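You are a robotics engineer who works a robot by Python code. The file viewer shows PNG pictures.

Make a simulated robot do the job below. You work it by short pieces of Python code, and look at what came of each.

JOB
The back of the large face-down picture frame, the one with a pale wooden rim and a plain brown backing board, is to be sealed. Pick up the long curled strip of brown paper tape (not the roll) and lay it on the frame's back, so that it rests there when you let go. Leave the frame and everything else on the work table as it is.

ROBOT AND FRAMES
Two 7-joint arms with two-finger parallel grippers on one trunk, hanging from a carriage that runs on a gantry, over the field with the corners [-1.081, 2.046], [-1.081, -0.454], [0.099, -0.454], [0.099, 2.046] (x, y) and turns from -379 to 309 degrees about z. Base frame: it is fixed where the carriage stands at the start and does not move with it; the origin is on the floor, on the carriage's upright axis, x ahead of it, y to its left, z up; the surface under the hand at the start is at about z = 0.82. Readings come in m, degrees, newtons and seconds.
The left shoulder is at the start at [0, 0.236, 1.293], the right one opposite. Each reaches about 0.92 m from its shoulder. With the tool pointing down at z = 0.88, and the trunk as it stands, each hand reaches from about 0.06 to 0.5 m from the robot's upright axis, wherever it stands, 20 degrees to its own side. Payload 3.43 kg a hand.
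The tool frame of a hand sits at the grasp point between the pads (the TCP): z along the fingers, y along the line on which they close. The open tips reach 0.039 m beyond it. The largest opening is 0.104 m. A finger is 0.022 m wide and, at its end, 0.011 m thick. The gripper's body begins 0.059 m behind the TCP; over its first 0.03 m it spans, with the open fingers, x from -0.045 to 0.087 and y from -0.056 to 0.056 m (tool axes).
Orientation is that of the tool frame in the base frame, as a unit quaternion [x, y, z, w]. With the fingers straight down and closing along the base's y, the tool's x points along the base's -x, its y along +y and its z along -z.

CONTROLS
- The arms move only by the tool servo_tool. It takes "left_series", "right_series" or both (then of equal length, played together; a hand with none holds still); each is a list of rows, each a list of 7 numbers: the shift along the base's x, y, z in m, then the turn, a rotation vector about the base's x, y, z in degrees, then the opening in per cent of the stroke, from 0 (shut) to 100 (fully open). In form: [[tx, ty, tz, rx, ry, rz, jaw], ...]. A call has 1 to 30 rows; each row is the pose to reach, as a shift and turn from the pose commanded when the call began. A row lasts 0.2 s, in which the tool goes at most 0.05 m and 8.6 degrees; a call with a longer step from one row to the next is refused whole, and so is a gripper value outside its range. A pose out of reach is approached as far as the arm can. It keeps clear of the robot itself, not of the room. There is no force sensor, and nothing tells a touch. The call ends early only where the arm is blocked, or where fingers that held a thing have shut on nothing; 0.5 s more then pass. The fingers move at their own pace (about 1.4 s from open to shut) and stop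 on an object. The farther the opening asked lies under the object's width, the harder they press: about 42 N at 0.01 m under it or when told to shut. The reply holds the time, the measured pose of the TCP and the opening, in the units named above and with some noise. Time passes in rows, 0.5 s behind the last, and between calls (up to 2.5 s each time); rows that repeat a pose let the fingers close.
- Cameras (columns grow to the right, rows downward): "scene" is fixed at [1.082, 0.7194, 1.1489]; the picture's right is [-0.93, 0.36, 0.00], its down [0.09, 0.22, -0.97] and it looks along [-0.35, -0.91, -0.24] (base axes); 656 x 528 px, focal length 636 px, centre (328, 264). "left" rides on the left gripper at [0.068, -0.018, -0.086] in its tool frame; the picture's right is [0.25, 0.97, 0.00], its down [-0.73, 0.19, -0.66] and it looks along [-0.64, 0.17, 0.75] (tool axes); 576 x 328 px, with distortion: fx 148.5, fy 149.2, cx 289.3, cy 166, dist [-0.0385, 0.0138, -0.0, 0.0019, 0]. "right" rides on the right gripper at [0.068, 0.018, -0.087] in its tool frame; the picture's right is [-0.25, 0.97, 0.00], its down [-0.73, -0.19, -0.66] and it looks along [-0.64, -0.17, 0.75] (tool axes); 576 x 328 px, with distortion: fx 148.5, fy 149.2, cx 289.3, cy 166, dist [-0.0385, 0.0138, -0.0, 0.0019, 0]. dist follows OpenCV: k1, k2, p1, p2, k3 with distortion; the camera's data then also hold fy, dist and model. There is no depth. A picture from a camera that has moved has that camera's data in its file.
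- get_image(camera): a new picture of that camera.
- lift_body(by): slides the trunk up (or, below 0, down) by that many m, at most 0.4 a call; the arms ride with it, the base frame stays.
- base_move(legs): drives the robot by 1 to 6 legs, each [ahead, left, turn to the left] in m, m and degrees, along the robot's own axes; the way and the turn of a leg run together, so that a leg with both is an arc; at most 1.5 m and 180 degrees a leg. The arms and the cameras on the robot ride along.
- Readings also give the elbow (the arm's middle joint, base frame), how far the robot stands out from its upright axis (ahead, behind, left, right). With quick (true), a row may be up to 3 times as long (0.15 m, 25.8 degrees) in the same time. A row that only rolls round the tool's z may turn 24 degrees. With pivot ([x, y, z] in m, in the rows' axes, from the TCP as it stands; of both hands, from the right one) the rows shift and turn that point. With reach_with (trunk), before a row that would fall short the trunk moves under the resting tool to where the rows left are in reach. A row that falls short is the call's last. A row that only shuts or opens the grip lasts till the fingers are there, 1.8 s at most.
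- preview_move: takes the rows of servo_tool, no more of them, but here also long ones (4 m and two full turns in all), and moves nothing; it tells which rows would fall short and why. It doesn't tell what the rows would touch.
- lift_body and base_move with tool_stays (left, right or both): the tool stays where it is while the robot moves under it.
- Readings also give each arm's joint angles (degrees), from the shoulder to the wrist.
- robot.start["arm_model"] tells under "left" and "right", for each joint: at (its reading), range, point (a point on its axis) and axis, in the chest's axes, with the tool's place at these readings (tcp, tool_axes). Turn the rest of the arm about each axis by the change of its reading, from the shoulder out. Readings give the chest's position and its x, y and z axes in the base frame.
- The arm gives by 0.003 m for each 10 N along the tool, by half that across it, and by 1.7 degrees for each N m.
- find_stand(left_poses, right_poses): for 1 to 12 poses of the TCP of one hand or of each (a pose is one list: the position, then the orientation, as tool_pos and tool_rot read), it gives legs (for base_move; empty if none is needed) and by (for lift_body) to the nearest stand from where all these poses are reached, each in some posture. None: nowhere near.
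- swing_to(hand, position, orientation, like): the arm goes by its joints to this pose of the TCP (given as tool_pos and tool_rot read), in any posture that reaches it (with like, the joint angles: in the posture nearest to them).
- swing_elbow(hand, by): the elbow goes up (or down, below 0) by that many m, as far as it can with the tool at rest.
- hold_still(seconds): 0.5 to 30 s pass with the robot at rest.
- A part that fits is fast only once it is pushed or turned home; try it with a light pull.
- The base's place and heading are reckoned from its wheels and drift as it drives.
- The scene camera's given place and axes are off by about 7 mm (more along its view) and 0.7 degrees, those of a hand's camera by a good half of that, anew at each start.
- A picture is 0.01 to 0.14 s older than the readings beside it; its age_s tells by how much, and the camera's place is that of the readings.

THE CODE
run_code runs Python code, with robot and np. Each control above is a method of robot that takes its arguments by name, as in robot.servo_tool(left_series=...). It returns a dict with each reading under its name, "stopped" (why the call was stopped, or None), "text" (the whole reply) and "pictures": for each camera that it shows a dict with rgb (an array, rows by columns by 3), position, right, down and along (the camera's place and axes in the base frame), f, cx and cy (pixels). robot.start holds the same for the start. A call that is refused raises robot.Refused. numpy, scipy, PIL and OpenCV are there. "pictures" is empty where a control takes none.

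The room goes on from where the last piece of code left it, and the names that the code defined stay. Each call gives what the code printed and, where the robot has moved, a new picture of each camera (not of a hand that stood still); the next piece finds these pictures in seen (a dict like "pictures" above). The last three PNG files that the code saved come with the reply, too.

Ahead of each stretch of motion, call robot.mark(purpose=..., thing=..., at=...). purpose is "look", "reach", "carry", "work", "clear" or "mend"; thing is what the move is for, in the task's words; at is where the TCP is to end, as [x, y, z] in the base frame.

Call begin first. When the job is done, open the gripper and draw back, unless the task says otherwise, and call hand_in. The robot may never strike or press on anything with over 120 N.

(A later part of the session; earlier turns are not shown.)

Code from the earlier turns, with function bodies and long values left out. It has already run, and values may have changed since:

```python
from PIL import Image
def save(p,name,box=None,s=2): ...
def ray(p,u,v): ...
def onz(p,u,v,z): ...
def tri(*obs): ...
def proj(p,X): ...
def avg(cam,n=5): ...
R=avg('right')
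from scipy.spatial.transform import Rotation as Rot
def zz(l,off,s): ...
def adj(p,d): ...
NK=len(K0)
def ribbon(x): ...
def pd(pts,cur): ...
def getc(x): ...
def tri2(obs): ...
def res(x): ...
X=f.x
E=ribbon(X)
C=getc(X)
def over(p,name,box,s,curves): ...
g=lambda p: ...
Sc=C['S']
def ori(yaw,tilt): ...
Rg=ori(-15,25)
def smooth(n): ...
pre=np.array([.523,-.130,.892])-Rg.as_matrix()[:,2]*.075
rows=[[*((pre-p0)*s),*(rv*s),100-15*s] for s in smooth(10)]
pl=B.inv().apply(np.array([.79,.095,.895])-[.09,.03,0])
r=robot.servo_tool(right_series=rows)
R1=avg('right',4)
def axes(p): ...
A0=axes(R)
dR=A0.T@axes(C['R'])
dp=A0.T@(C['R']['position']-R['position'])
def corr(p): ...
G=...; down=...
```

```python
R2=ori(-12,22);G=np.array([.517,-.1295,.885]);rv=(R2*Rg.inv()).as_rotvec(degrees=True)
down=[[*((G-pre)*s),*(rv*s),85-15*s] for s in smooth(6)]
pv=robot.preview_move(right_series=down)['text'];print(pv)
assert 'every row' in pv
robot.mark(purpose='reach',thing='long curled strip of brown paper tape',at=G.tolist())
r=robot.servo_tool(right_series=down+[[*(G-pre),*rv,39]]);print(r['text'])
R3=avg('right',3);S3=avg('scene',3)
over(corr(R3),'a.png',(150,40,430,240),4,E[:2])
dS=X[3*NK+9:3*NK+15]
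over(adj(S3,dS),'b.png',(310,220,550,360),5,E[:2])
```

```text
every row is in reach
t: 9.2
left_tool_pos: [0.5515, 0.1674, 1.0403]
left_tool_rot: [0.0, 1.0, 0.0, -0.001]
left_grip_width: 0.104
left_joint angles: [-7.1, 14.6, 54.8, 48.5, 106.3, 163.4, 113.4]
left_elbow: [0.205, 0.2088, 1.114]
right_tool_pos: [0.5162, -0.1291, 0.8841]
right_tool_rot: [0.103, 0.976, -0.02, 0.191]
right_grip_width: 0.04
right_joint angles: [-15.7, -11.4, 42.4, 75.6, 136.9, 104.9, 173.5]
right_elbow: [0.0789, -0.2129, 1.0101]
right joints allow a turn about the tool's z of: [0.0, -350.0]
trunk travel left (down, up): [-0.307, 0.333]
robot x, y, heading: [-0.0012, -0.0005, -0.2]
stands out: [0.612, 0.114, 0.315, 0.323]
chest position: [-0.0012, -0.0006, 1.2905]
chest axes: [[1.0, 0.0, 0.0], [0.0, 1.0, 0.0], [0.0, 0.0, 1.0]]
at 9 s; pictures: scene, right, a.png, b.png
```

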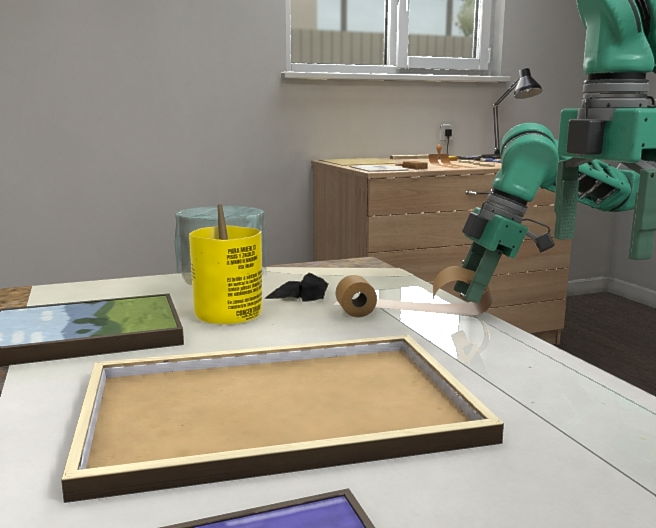

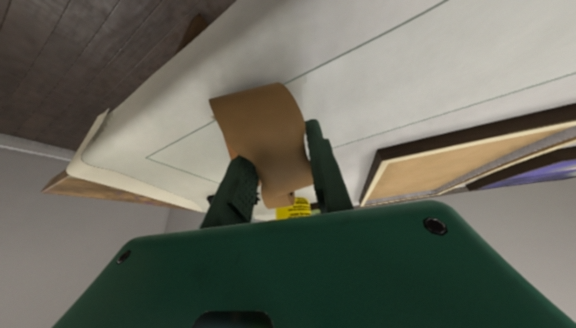

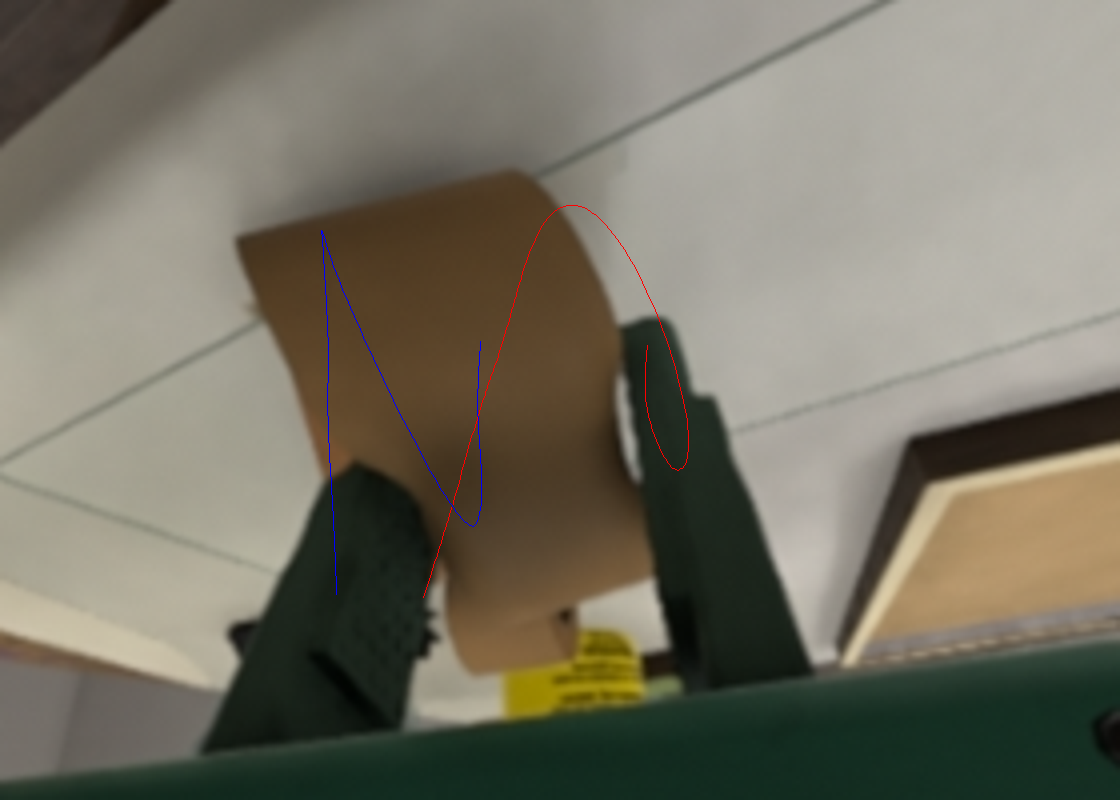

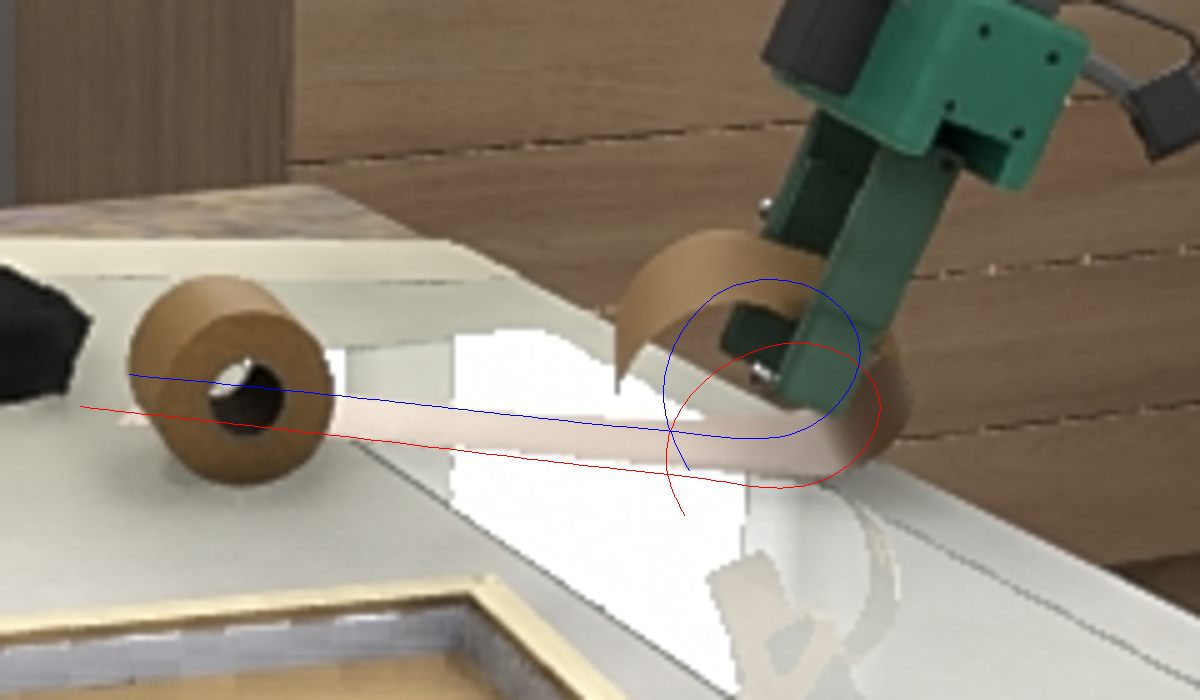

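```python
R3=avg('right',4);S3=avg('scene',4);L3=avg('left',3)
def gam(p,g=.6):
    q=dict(p);q['rgb']=255*(np.asarray(p['rgb'],float)/255)**g;return q
save(gam(R3),'a.png',(195,70,365,235),6);save(gam(S3,.8),'b.png',(420,240,520,330),10);save(L3,'c.png',(0,0,200,150),5)
```

```text
at 9 s; pictures: a.png, b.png, c.png
```

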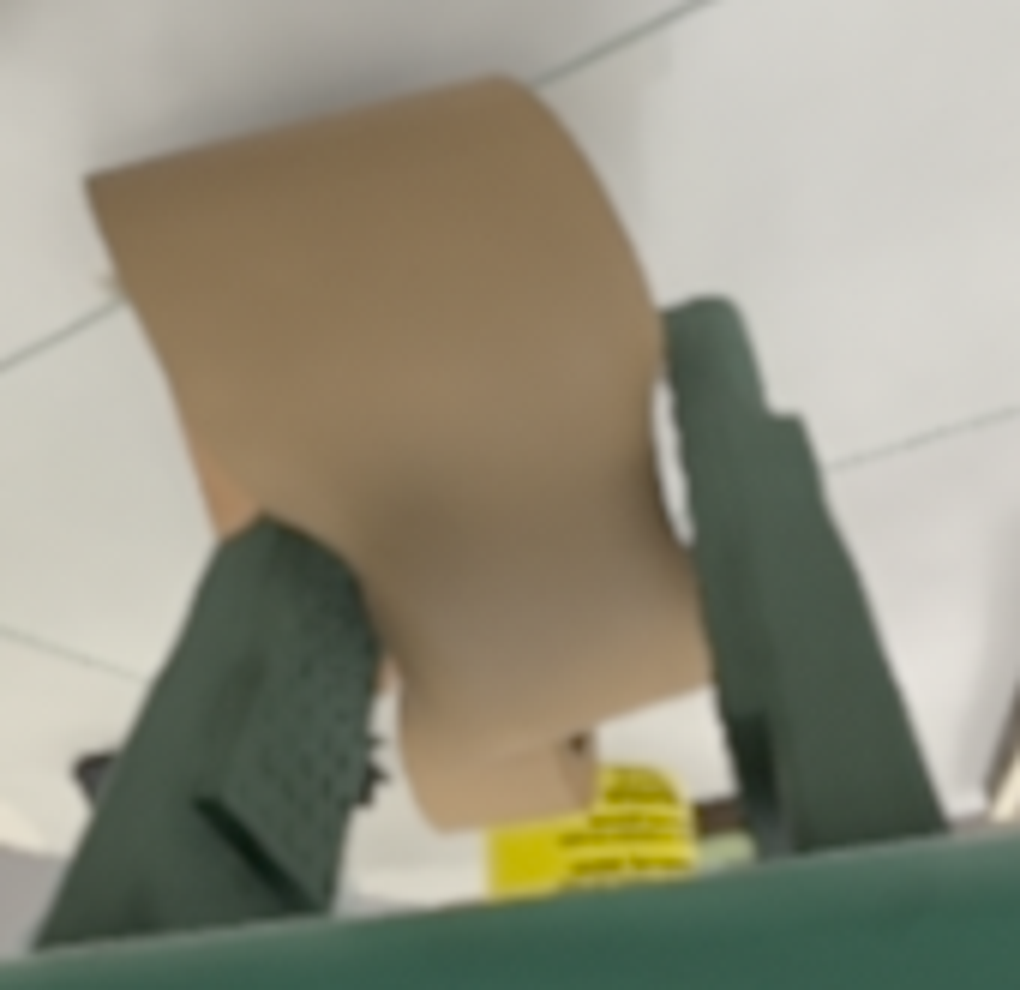

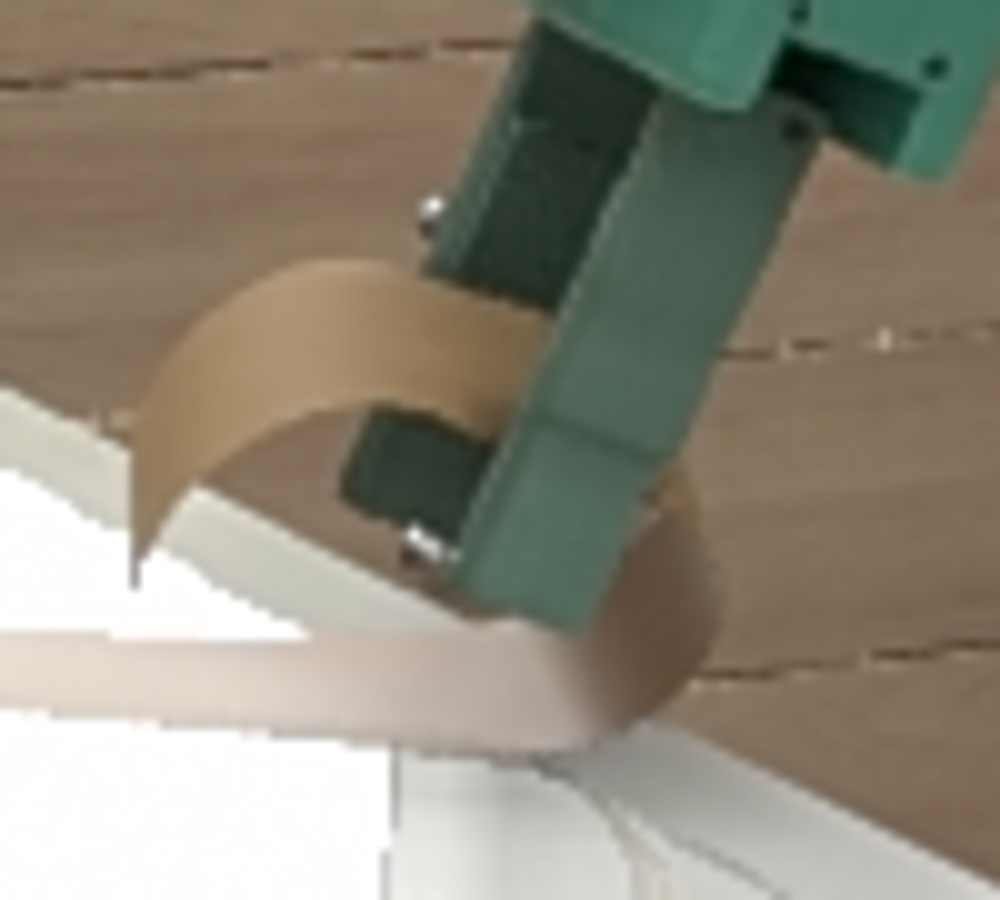

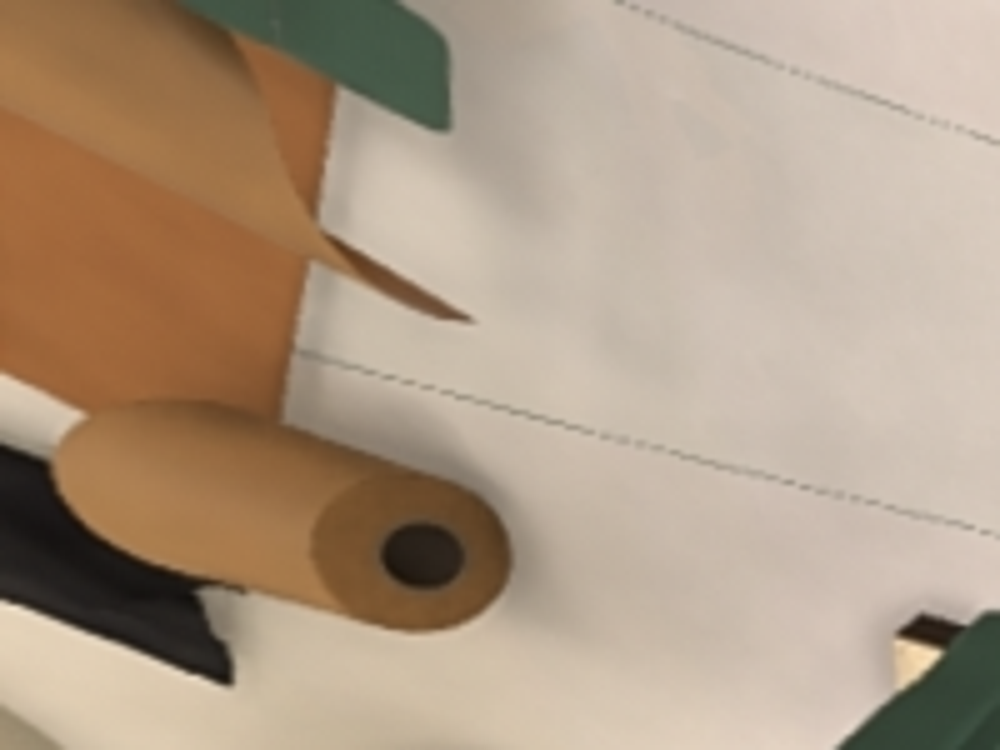

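```python
up=[[0,0,.13*s,0,0,0,39] for s in smooth(9)]
pv=robot.preview_move(right_series=up)['text'];print(pv)
assert 'every row' in pv
cur=G+[0,0,.13]
robot.mark(purpose='carry',thing='long curled strip of brown paper tape',at=cur.tolist())
r=robot.servo_tool(right_series=up);print(r['text'])
R4=avg('right',3);S4=avg('scene',3);L4=avg('left',2)
save(gam(R4),'a.png',(165,40,395,235),4);save(S4,'b.png',(300,140,560,350),4);save(L4,'c.png',(0,0,200,150),4)
```

```text
every row is in reach
t: 11.4
left_tool_pos: [0.5516, 0.1673, 1.0403]
left_tool_rot: [0.0, 1.0, 0.0, -0.001]
left_grip_width: 0.104
left_joint angles: [-7.1, 14.2, 56.9, 46.7, 106.8, 162.8, 113.9]
left_elbow: [0.2003, 0.211, 1.1124]
right_tool_pos: [0.5165, -0.1302, 1.0157]
right_tool_rot: [0.103, 0.976, -0.02, 0.191]
right_grip_width: 0.04
right_joint angles: [-15.8, -7.9, 53.2, 78.0, 122.8, 129.8, 156.9]
right_elbow: [0.1116, -0.2012, 1.0395]
right joints allow a turn about the tool's z of: [20.0, -340.0]
trunk travel left (down, up): [-0.303, 0.337]
robot x, y, heading: [-0.0012, -0.0005, -0.2]
stands out: [0.612, 0.107, 0.315, 0.323]
chest position: [-0.0003, -0.0, 1.2857]
chest axes: [[1.0, 0.0, 0.0001], [0.0, 1.0, 0.0], [-0.0001, 0.0, 1.0]]
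at 11 s; pictures: scene, right, a.png, b.png, c.png
```

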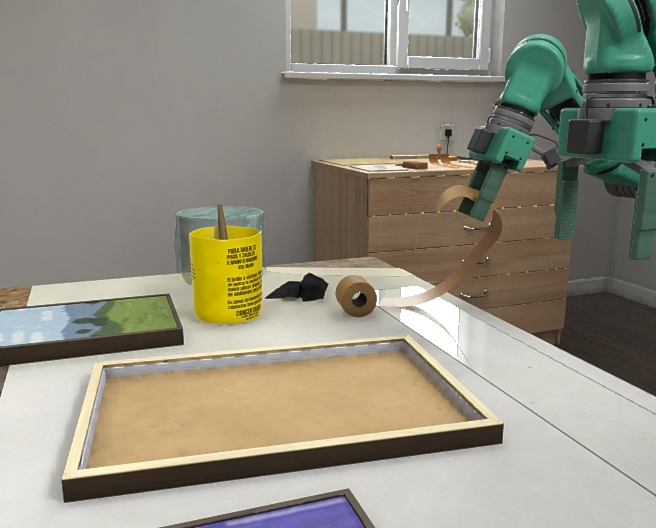

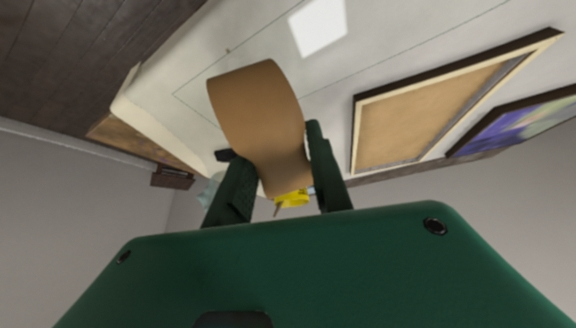

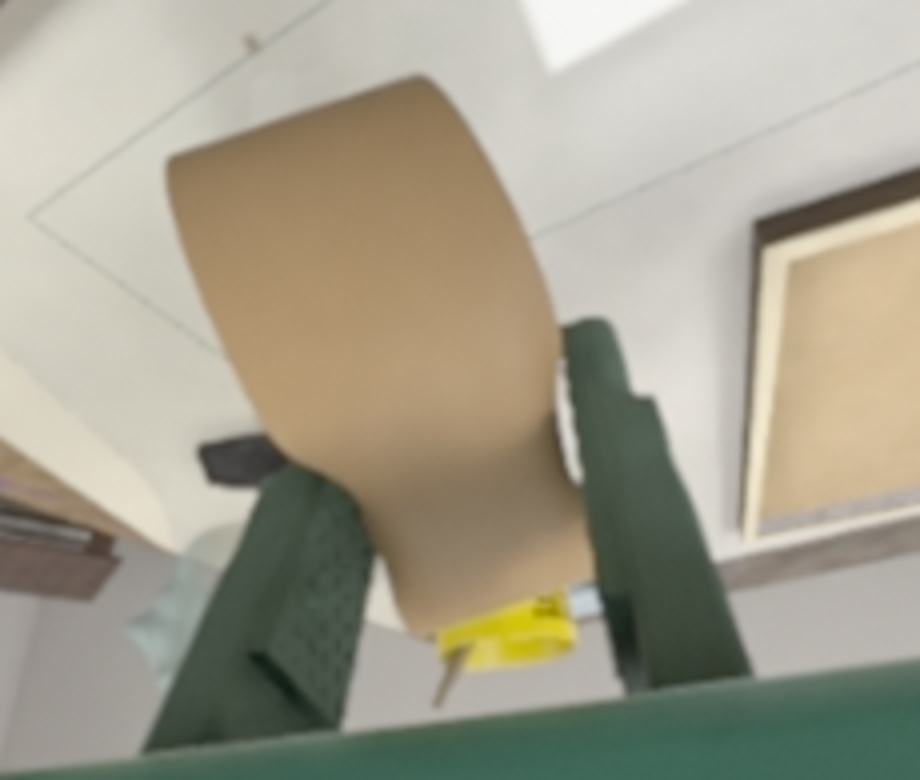

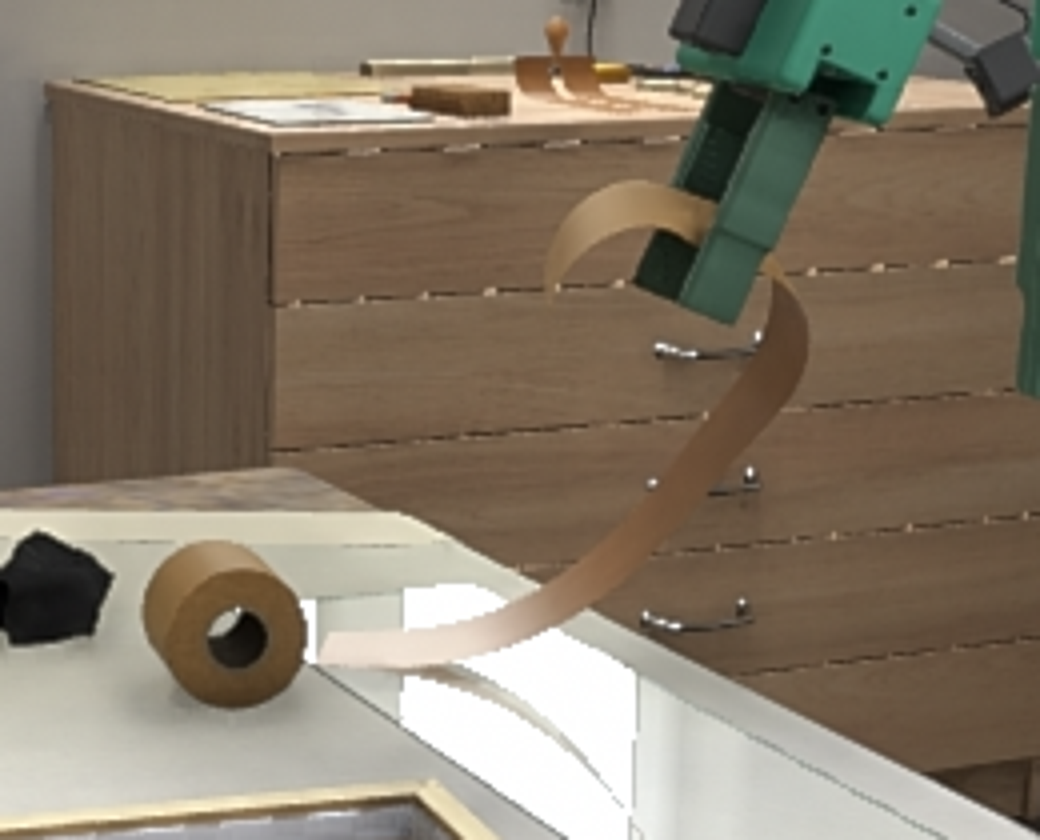

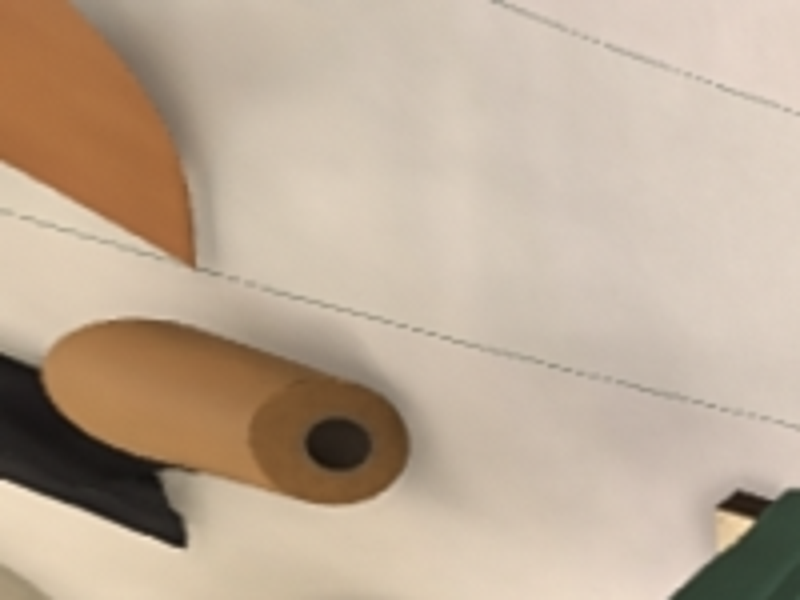

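```python
up=[[0,.015*s,.15*s,0,0,0,39] for s in smooth(10)]
pv=robot.preview_move(right_series=up)['text'];print(pv)
assert 'every row' in pv
cur=cur+[0,.015,.15]
robot.mark(purpose='carry',thing='long curled strip of brown paper tape',at=cur.tolist())
r=robot.servo_tool(right_series=up);print(r['text'])
R5=avg('right',2);S5=avg('scene',1);L5=avg('left',1)
save(gam(R5),'a.png',(165,40,395,235),4);save(S5,'b.png',(320,40,580,350),3);save(L5,'c.png',(0,0,200,150),4)
```

```text
every row is in reach
t: 13.8
left_tool_pos: [0.5515, 0.1674, 1.0403]
left_tool_rot: [0.0, 1.0, 0.0, -0.001]
left_grip_width: 0.104
left_joint angles: [-7.1, 14.2, 56.9, 46.7, 106.8, 162.8, 113.9]
left_elbow: [0.2003, 0.211, 1.1124]
right_tool_pos: [0.5169, -0.1135, 1.1661]
right_tool_rot: [0.103, 0.976, -0.02, 0.191]
right_grip_width: 0.04
right_joint angles: [-17.5, 1.2, 74.5, 60.1, 101.1, 156.1, 135.5]
right_elbow: [0.1628, -0.1871, 1.1204]
right joints allow a turn about the tool's z of: [40.0, -320.0]
trunk travel left (down, up): [-0.303, 0.337]
robot x, y, heading: [-0.0012, -0.0005, -0.2]
stands out: [0.612, 0.094, 0.315, 0.325]
chest position: [-0.0004, -0.0, 1.2857]
chest axes: [[1.0, 0.0, 0.0], [0.0, 1.0, 0.0], [0.0, 0.0, 1.0]]
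at 15 s; pictures: scene, right, a.png, b.png, c.png
```

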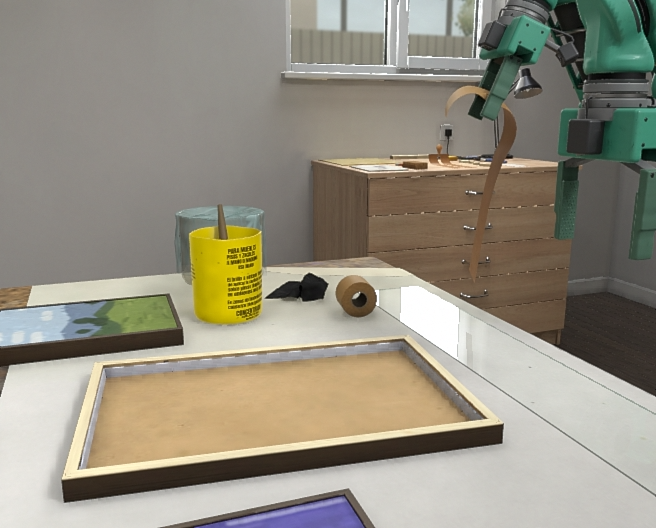

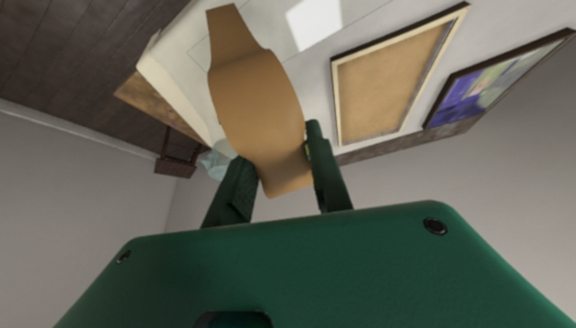

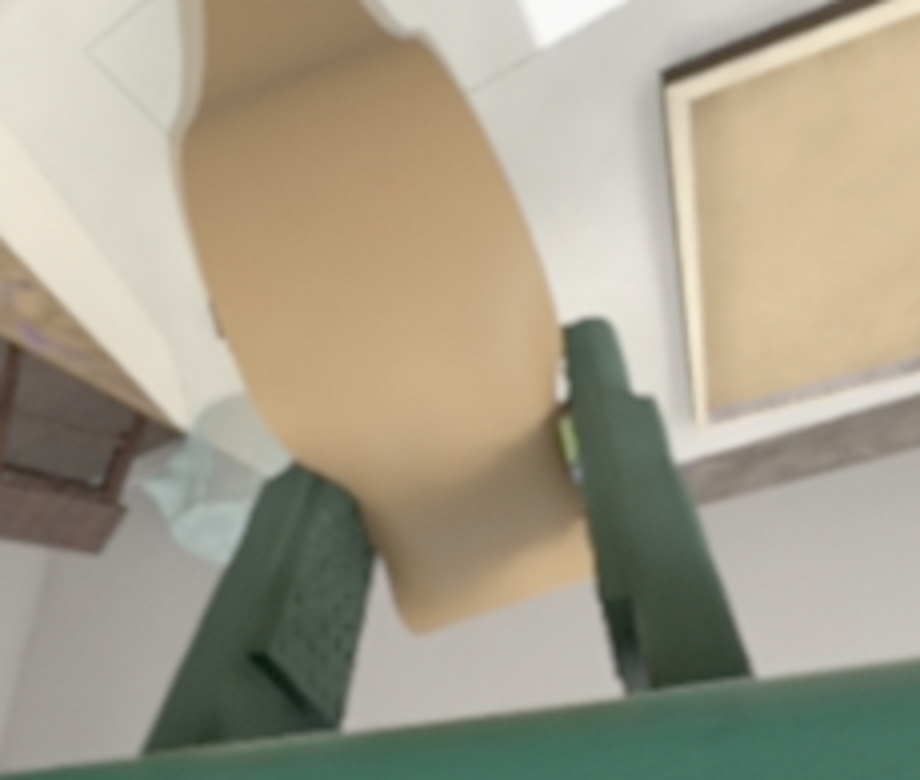

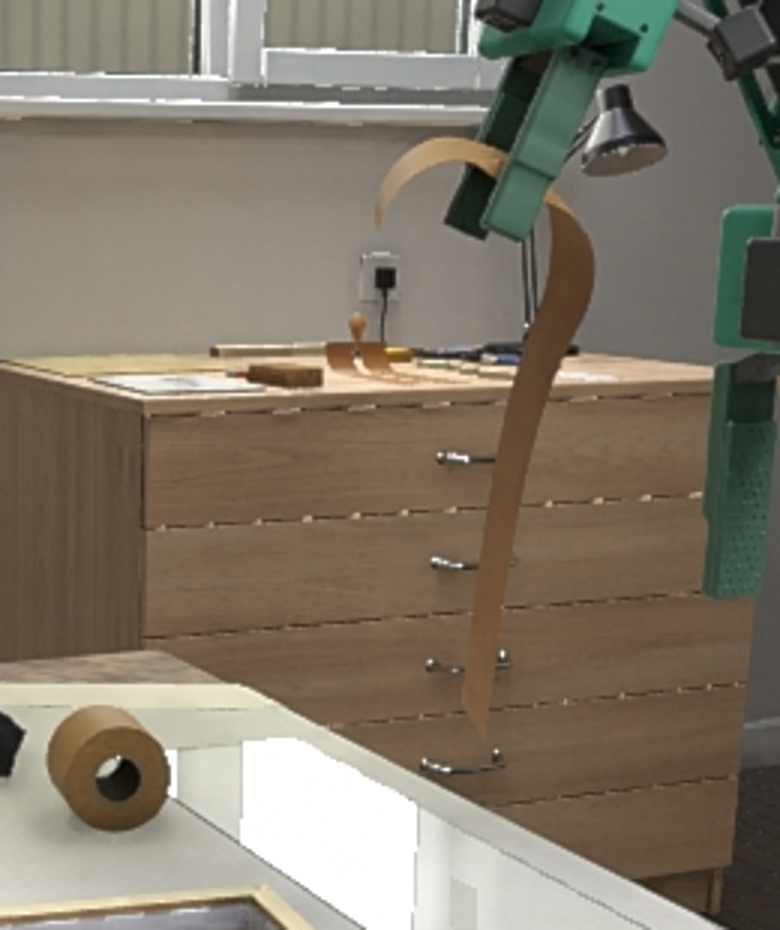

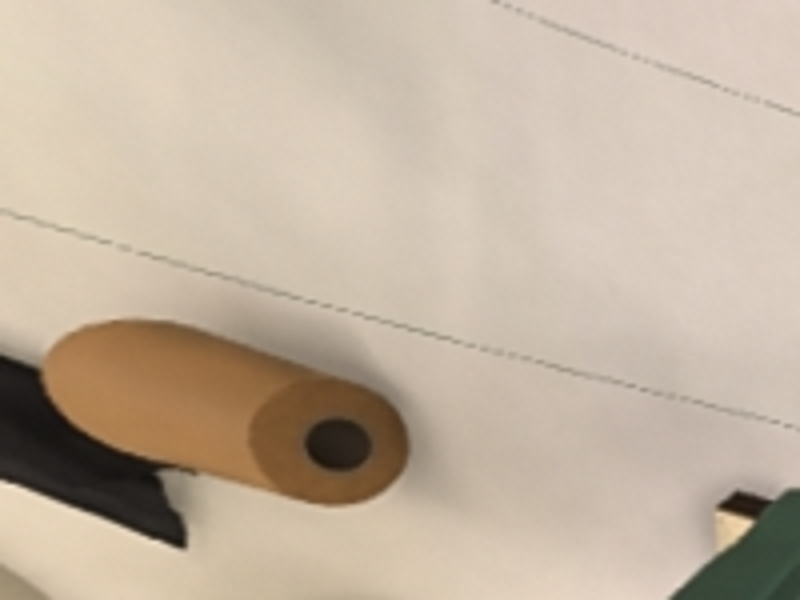

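```python
ims=[];ims2=[]
for i in range(3):
    S5=avg('scene',1);R5=avg('right',1)
    ims.append(np.asarray(S5['rgb'])[240:300,450:510]);ims2.append(np.asarray(R5['rgb'])[0:60,195:255])
Image.fromarray(np.vstack([np.hstack(ims),np.hstack(ims2)]).astype(np.uint8)).resize((1260,840),Image.BICUBIC).save('a.png')
print('tail corner before',onz(C['L'],195/4,268/4,.82),onz(Sc,300+320/4,140+663/4,.82),onz(Sc,300+327/4,140+632/4,.82))
```

```text
tail corner before [ 0.6274 -0.2432  0.82  ] [ 0.623  -0.2419  0.82  ] [ 0.5999 -0.2834  0.82  ]
at 15 s; pictures: a.png
```

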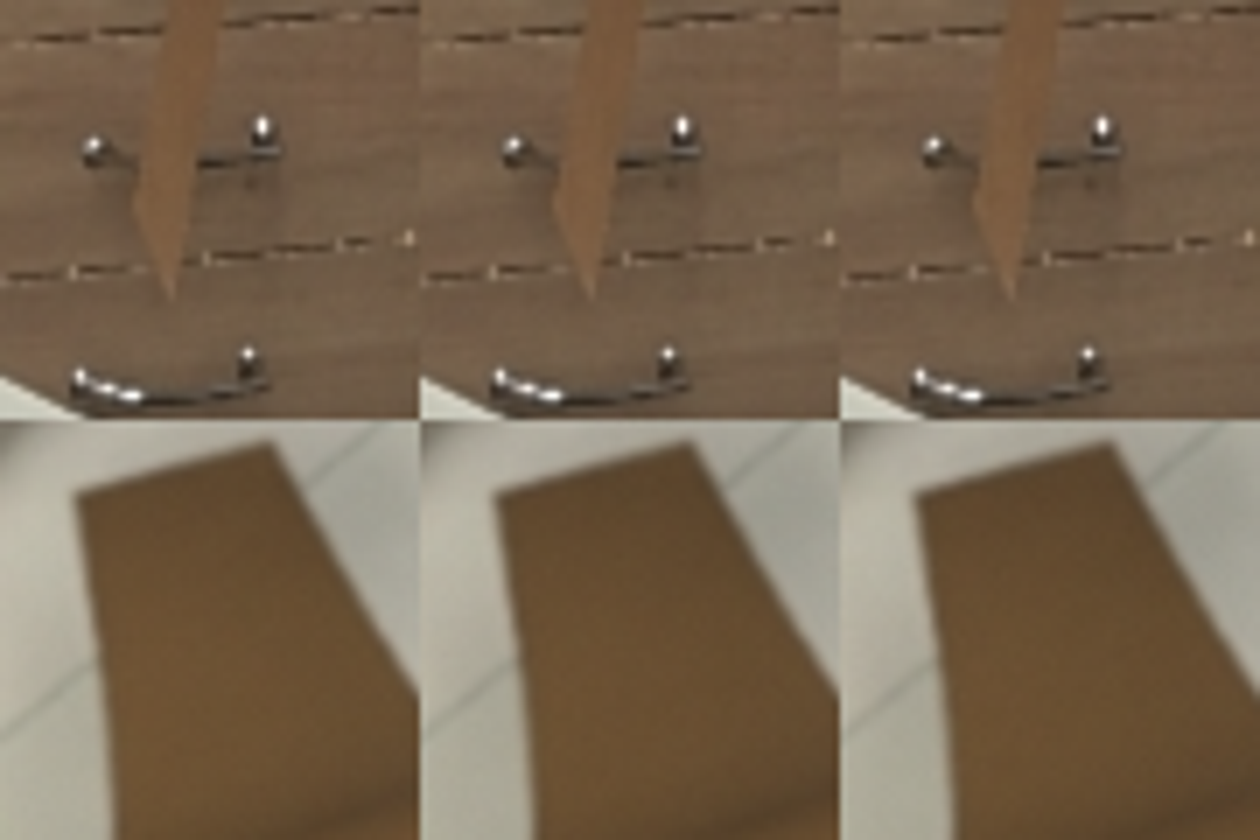

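```python
a=tri((Sc,449.5+172/7,239.5+302/7),(corr(R5),194.5+272/7,-.5+20/7));b=tri((Sc,449.5+133/7,239.5+205/7),(corr(R5),194.5+75/7,-.5+74/7))
print(a,b,(a[0]+b[0])/2-cur)
for yaw in (25,):
  for x in (.95,1.0,1.02):
    q=ori(yaw,22).as_quat()
    print(x,robot.find_stand(right_poses=[[x,.08,1.125,*q],[x-.13,.095,1.0,*q],[x-.2,.105,.89,*q]])['text'])
def relrow(p,Rw,base,curp,curR,j=39):
    B=Rot.from_euler('z',base[2],degrees=True)
    return [*(B.inv().apply(np.array(p)-[base[0],base[1],0])-curp),*(B.inv()*Rw*curR.inv()).as_rotvec(degrees=True),j]
for base in [(.095,0,30),(.095,.1,40),(.095,.15,50),(.095,.15,60),(.095,.1,70)]:
    out=[]
    for x in (.9,.95,1.0,1.03):
        out.append((x,robot.preview_move(right_series=[relrow([x,.08,1.125],ori(25,22),base,cur,R2)])['text'][:90]))
    print(base,*out,sep='\n  ')
```

```text
(array([ 0.4828, -0.1697,  0.8666]), [0.0, 0.0]) (array([ 0.4667, -0.2125,  0.8793]), [0.0001, 0.0001]) [-0.0423 -0.0766 -0.2921]
0.95 legs: [[0.0961, 0.075, 0.0], [0.0, 0.0, 60.0]]
by: 0.0
1.0 legs: [[0.0961, 0.075, 0.0], [0.0, 0.0, 60.0]]
by: 0.0
1.02 legs: [[0.0961, 0.075, 0.0], [0.0, 0.0, 60.0]]
by: 0.0
(0.095, 0, 30)
  (0.9, 'every row is in reach')
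  (0.95, 'right hand would fall short: row 1 (row 1: the arm is stretched; short by 0.005 m and 0.0 ')
  (1.0, 'right hand would fall short: row 1 (row 1: the arm is stretched; short by 0.062 m and 1.0 ')
  (1.03, 'right hand would fall short: row 1 (row 1: the arm is stretched; short by 0.094 m and 2.0 ')
(0.095, 0.1, 40)
  (0.9, 'every row is in reach')
  (0.95, 'every row is in reach')
  (1.0, 'every row is in reach')
  (1.03, 'right hand would fall short: row 1 (row 1: the arm is stretched; short by 0.02 m and 0.0 d')
(0.095, 0.15, 50)
  (0.9, 'every row is in reach')
  (0.95, 'every row is in reach')
  (1.0, 'every row is in reach')
  (1.03, 'every row is in reach')
(0.095, 0.15, 60)
  (0.9, 'every row is in reach')
  (0.95, 'every row is in reach')
  (1.0, 'every row is in reach')
  (1.03, 'every row is in reach')
(0.095, 0.1, 70)
  (0.9, 'every row is in reach')
  (0.95, 'every row is in reach')
  (1.0, 'every row is in reach')
  (1.03, 'every row is in reach')
at 15 s; pictures: scene
```

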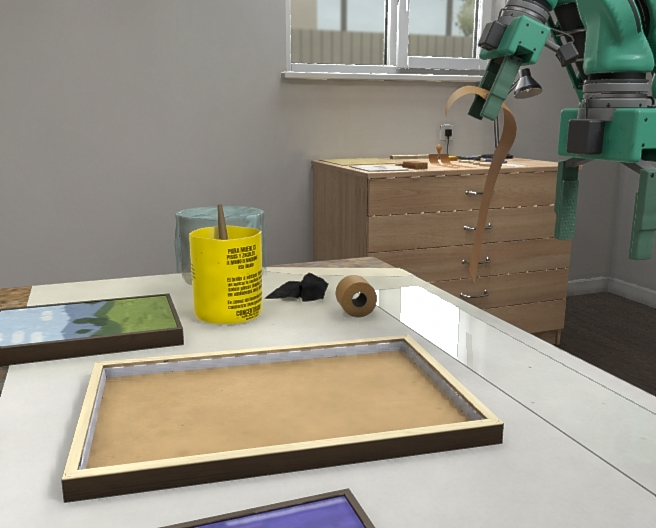

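```python
base=(.09,.02,35)
pv=robot.preview_move(right_series=[relrow([.975,.11,1.15],ori(16,38),base,cur,R2),relrow([.86,.105,1.02],ori(16,28),base,cur,R2),relrow([.795,.108,.89],ori(16,22),base,cur,R2)])['text'];print(pv)
assert 'every row' in pv
robot.mark(purpose='carry',thing='long curled strip of brown paper tape',at=[.58,.22,1.165])
r=robot.base_move(legs=[[.097,0,35]]);print(r['text'])
```

```text
every row is in reach
t: 17.1
left_tool_pos: [0.4477, 0.4807, 1.0397]
left_tool_rot: [-0.299, 0.954, 0.0, 0.0]
left_grip_width: 0.104
left_joint angles: [-7.1, 14.3, 56.9, 46.7, 106.8, 162.8, 113.9]
left_elbow: [0.1355, 0.318, 1.114]
right_tool_pos: [0.5794, 0.2299, 1.1659]
right_tool_rot: [-0.193, 0.962, 0.038, 0.188]
right_grip_width: 0.04
right_joint angles: [-17.5, 1.2, 74.4, 60.2, 101.2, 156.0, 135.5]
right_elbow: [0.3271, -0.0334, 1.1215]
trunk travel left (down, up): [-0.299, 0.341]
robot x, y, heading: [0.093, 0.0299, 35.0]
stands out: [0.612, 0.094, 0.315, 0.325]
chest position: [0.0901, 0.029, 1.2863]
chest axes: [[0.8205, 0.5717, 0.0001], [-0.5717, 0.8205, 0.0001], [0.0, -0.0001, 1.0]]
at 17 s; pictures: scene, right, left
```

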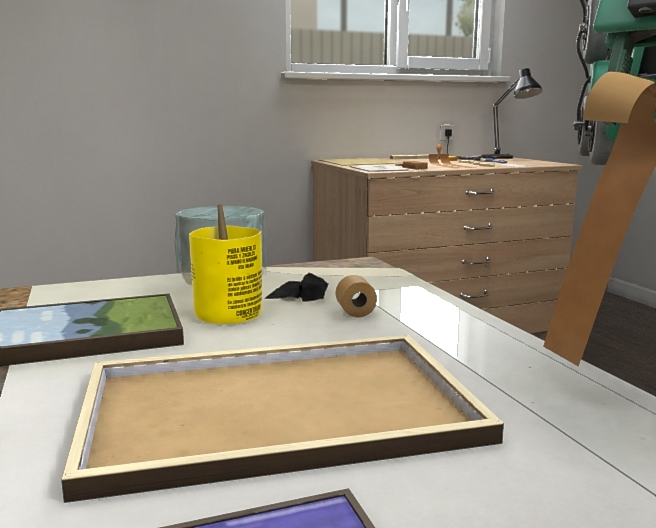

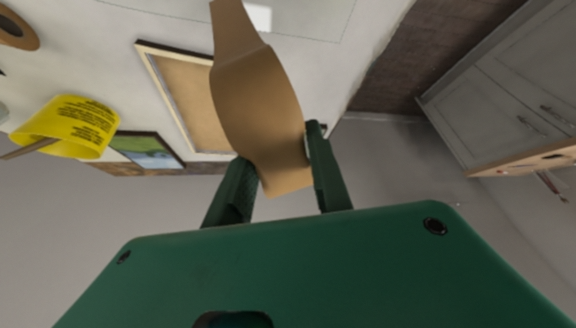

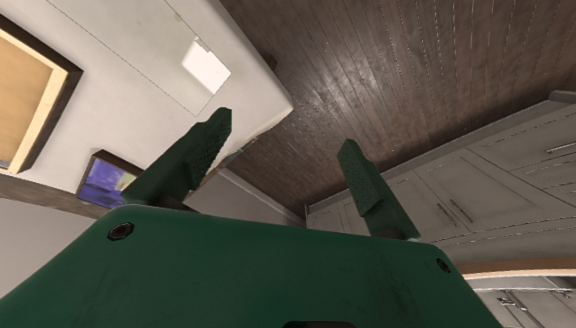

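```python
cur=np.array(r['right_tool_pos']);curR=Rot.from_quat(r['right_tool_rot'])
def mj(n):
    s=np.arange(1,n+1)/n; return s**3*(10-15*s+6*s*s)
T1=np.array([.975,.11,1.152]);RT=ori(16,36);rv=(RT*curR.inv()).as_rotvec(degrees=True)
rows=[[*((T1-cur)*s+[0,0,.022*4*s*(1-s)]),*(rv*s),39] for s in mj(18)]
pv=robot.preview_move(right_series=rows)['text'];print(pv)
assert 'every row' in pv
robot.mark(purpose='carry',thing='long curled strip of brown paper tape',at=T1.tolist())
r=robot.servo_tool(right_series=rows);print(r['text']);cur=T1;curR=RT
```

```text
every row is in reach
t: 21.9
left_tool_pos: [0.4479, 0.4807, 1.0397]
left_tool_rot: [-0.299, 0.954, 0.0, 0.0]
left_grip_width: 0.104
left_joint angles: [-7.1, 14.2, 56.8, 46.7, 106.8, 162.8, 113.9]
left_elbow: [0.1355, 0.318, 1.114]
right_tool_pos: [0.9755, 0.1098, 1.1517]
right_tool_rot: [-0.134, 0.942, 0.043, 0.305]
right_grip_width: 0.04
right_joint angles: [13.9, 62.4, 18.5, 30.5, 150.4, 90.2, 158.0]
right_elbow: [0.5136, -0.054, 1.2248]
right joints allow a turn about the tool's z of: [10.0, -330.0]
trunk travel left (down, up): [-0.299, 0.341]
robot x, y, heading: [0.0932, 0.03, 35.0]
stands out: [0.806, 0.094, 0.315, 0.487]
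chest position: [0.0905, 0.0289, 1.2865]
chest axes: [[0.8203, 0.572, 0.0002], [-0.572, 0.8203, -0.0002], [-0.0002, 0.0001, 1.0]]
at 22 s; pictures: scene, right
```

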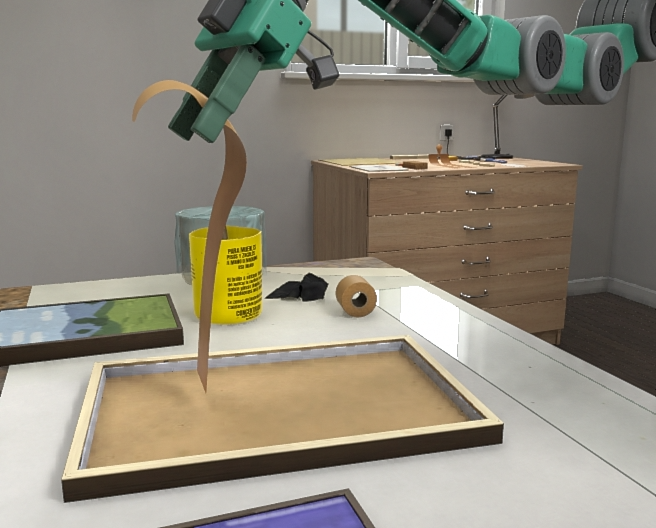

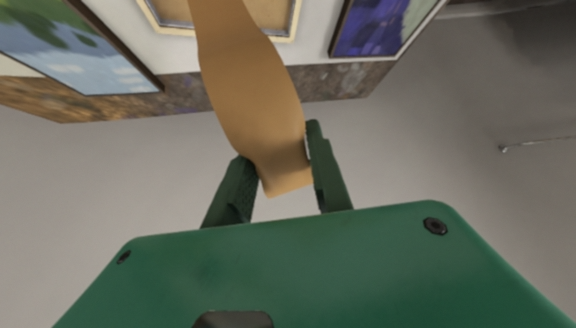

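```python
S6=avg('scene',1);L6=avg('left',3);S6=avg('scene',2)
save(S6,'a.png',(60,300,360,500),4);save(L6,'b.png',(0,0,160,220),4)
for y in (.03,.04,.05,.06,.07):
    o,d=ray(Sc,205.5,393);p=o+d*(y-o[1])/d[1];print(p,np.linalg.norm(p-cur))
print(np.linalg.norm(a[0]-[.517,-.1135,1.166]))
```

```text
[0.9738 0.03   0.8327] 0.3291248660754126
[0.9753 0.04   0.8374] 0.3223151262122975
[0.9769 0.05   0.842 ] 0.31575122665487687
[0.9785 0.06   0.8466] 0.30944881178571154
[0.9801 0.07   0.8513] 0.30342417591523124
0.3065427213293441
at 23 s; pictures: a.png, b.png
```

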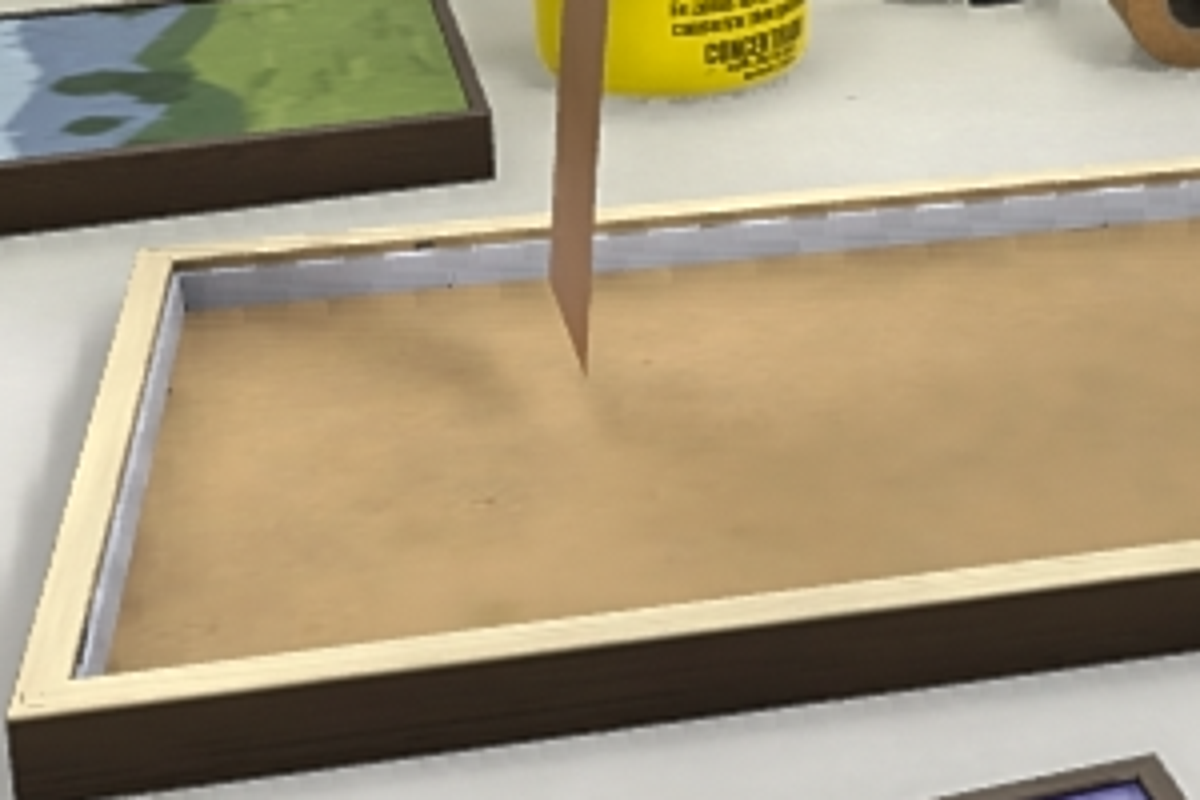

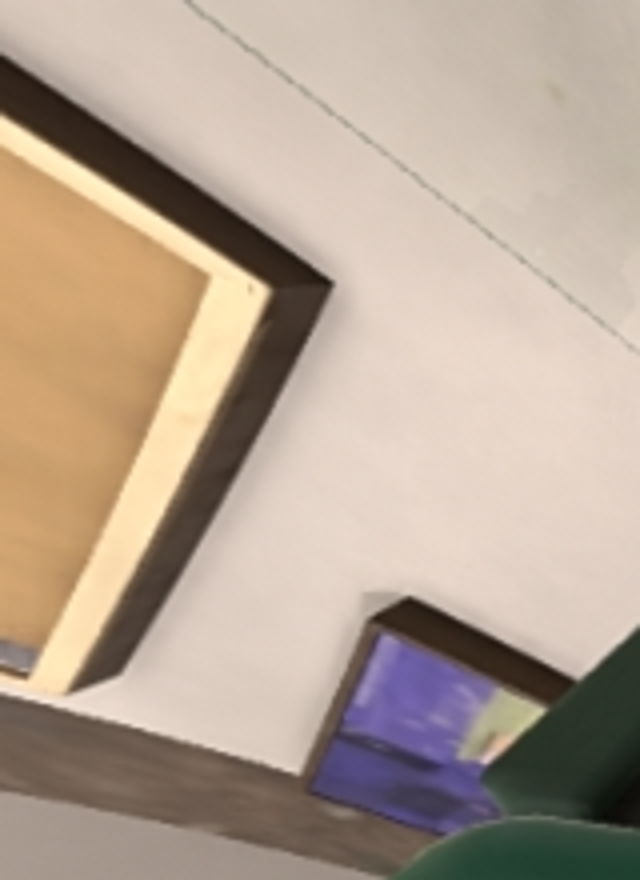

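```python
from scipy.interpolate import PchipInterpolator
def path(W,n,curp,curR,yaw=16,j=39):
    W=np.array(W,float);d=np.r_[0,np.cumsum(np.linalg.norm(np.diff(W[:,:3],axis=0),axis=1))]
    Q=PchipInterpolator(d/d[-1],W)(smooth(n))
    return [[*(q[:3]-curp),*(ori(yaw,q[3])*curR.inv()).as_rotvec(degrees=True),j] for q in Q]
W=[[*cur,36],[.989,.112,1.128,36],[.983,.113,1.113,36],[.955,.113,1.097,35],[.91,.112,1.062,32],[.855,.11,1.005,28]]
rows=path(W,16,cur,curR)
pv=robot.preview_move(right_series=rows)['text'];print(pv)
assert 'every row' in pv
robot.mark(purpose='carry',thing='long curled strip of brown paper tape',at=[.79,.11,.89])
r=robot.servo_tool(right_series=rows);print(r['text']);cur=np.array(W[-1][:3]);curR=ori(16,28)
```

```text
every row is in reach
t: 26.1
left_tool_pos: [0.4477, 0.4808, 1.0396]
left_tool_rot: [-0.299, 0.954, 0.0, 0.0]
left_grip_width: 0.104
left_joint angles: [-7.1, 14.3, 56.8, 46.7, 106.8, 162.8, 113.9]
left_elbow: [0.1355, 0.318, 1.114]
right_tool_pos: [0.8558, 0.1103, 1.0056]
right_tool_rot: [-0.137, 0.96, 0.033, 0.24]
right_grip_width: 0.04
right_joint angles: [9.9, 25.2, 31.9, 55.6, 143.9, 102.4, 156.2]
right_elbow: [0.43, -0.0691, 1.0859]
right joints allow a turn about the tool's z of: [10.0, -330.0]
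trunk travel left (down, up): [-0.299, 0.341]
robot x, y, heading: [0.0932, 0.03, 35.0]
stands out: [0.705, 0.094, 0.315, 0.421]
chest position: [0.0903, 0.029, 1.2865]
chest axes: [[0.8203, 0.572, 0.0001], [-0.572, 0.8203, 0.0], [0.0, 0.0, 1.0]]
at 26 s; pictures: scene, right
```

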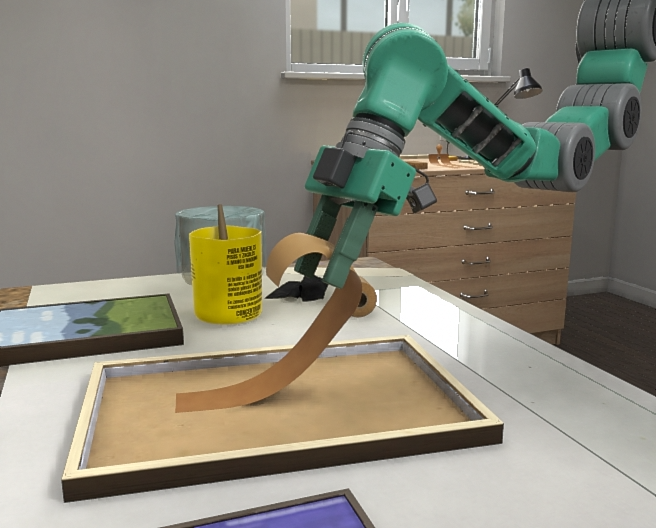

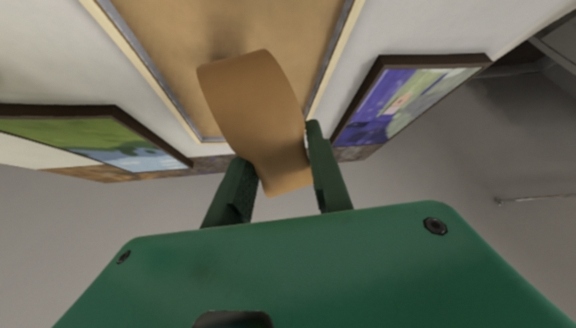

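```python
te=(onz(Sc,175,412,.826)+onz(Sc,176,394,.826))/2;print(te)
End=np.array([te[0]-.208,.11,.89]);print(End)
assert .78<End[0]<.83
W=[[*cur,28],[End[0]+.022,.11,.95,25],[*End,22]]
rows=path(W,10,cur,curR)
pv=robot.preview_move(right_series=rows)['text'];print(pv)
assert 'every row' in pv
robot.mark(purpose='carry',thing='long curled strip of brown paper tape',at=End.tolist())
r=robot.servo_tool(right_series=rows);print(r['text']);cur=End;curR=ori(16,22)
S7=avg('scene',2);save(S7,'a.png',(140,260,520,480),3)
```

```text
[1.008 0.029 0.826]
[0.8  0.11 0.89]
every row is in reach
t: 28.6
left_tool_pos: [0.4477, 0.4808, 1.0396]
left_tool_rot: [-0.299, 0.954, 0.0, 0.0]
left_grip_width: 0.104
left_joint angles: [-7.1, 14.2, 56.8, 46.7, 106.8, 162.8, 113.9]
left_elbow: [0.1355, 0.318, 1.114]
right_tool_pos: [0.7998, 0.1099, 0.8889]
right_tool_rot: [-0.138, 0.972, 0.028, 0.191]
right_grip_width: 0.04
right_joint angles: [7.9, 15.3, 28.2, 59.6, 146.2, 97.4, 161.0]
right_elbow: [0.3875, -0.0817, 1.0374]
right joints allow a turn about the tool's z of: [10.0, -340.0]
trunk travel left (down, up): [-0.299, 0.341]
robot x, y, heading: [0.0932, 0.03, 35.0]
stands out: [0.657, 0.094, 0.315, 0.392]
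chest position: [0.0903, 0.029, 1.2865]
chest axes: [[0.8203, 0.572, 0.0], [-0.572, 0.8203, 0.0], [0.0, 0.0, 1.0]]
at 29 s; pictures: scene, right, a.png
```

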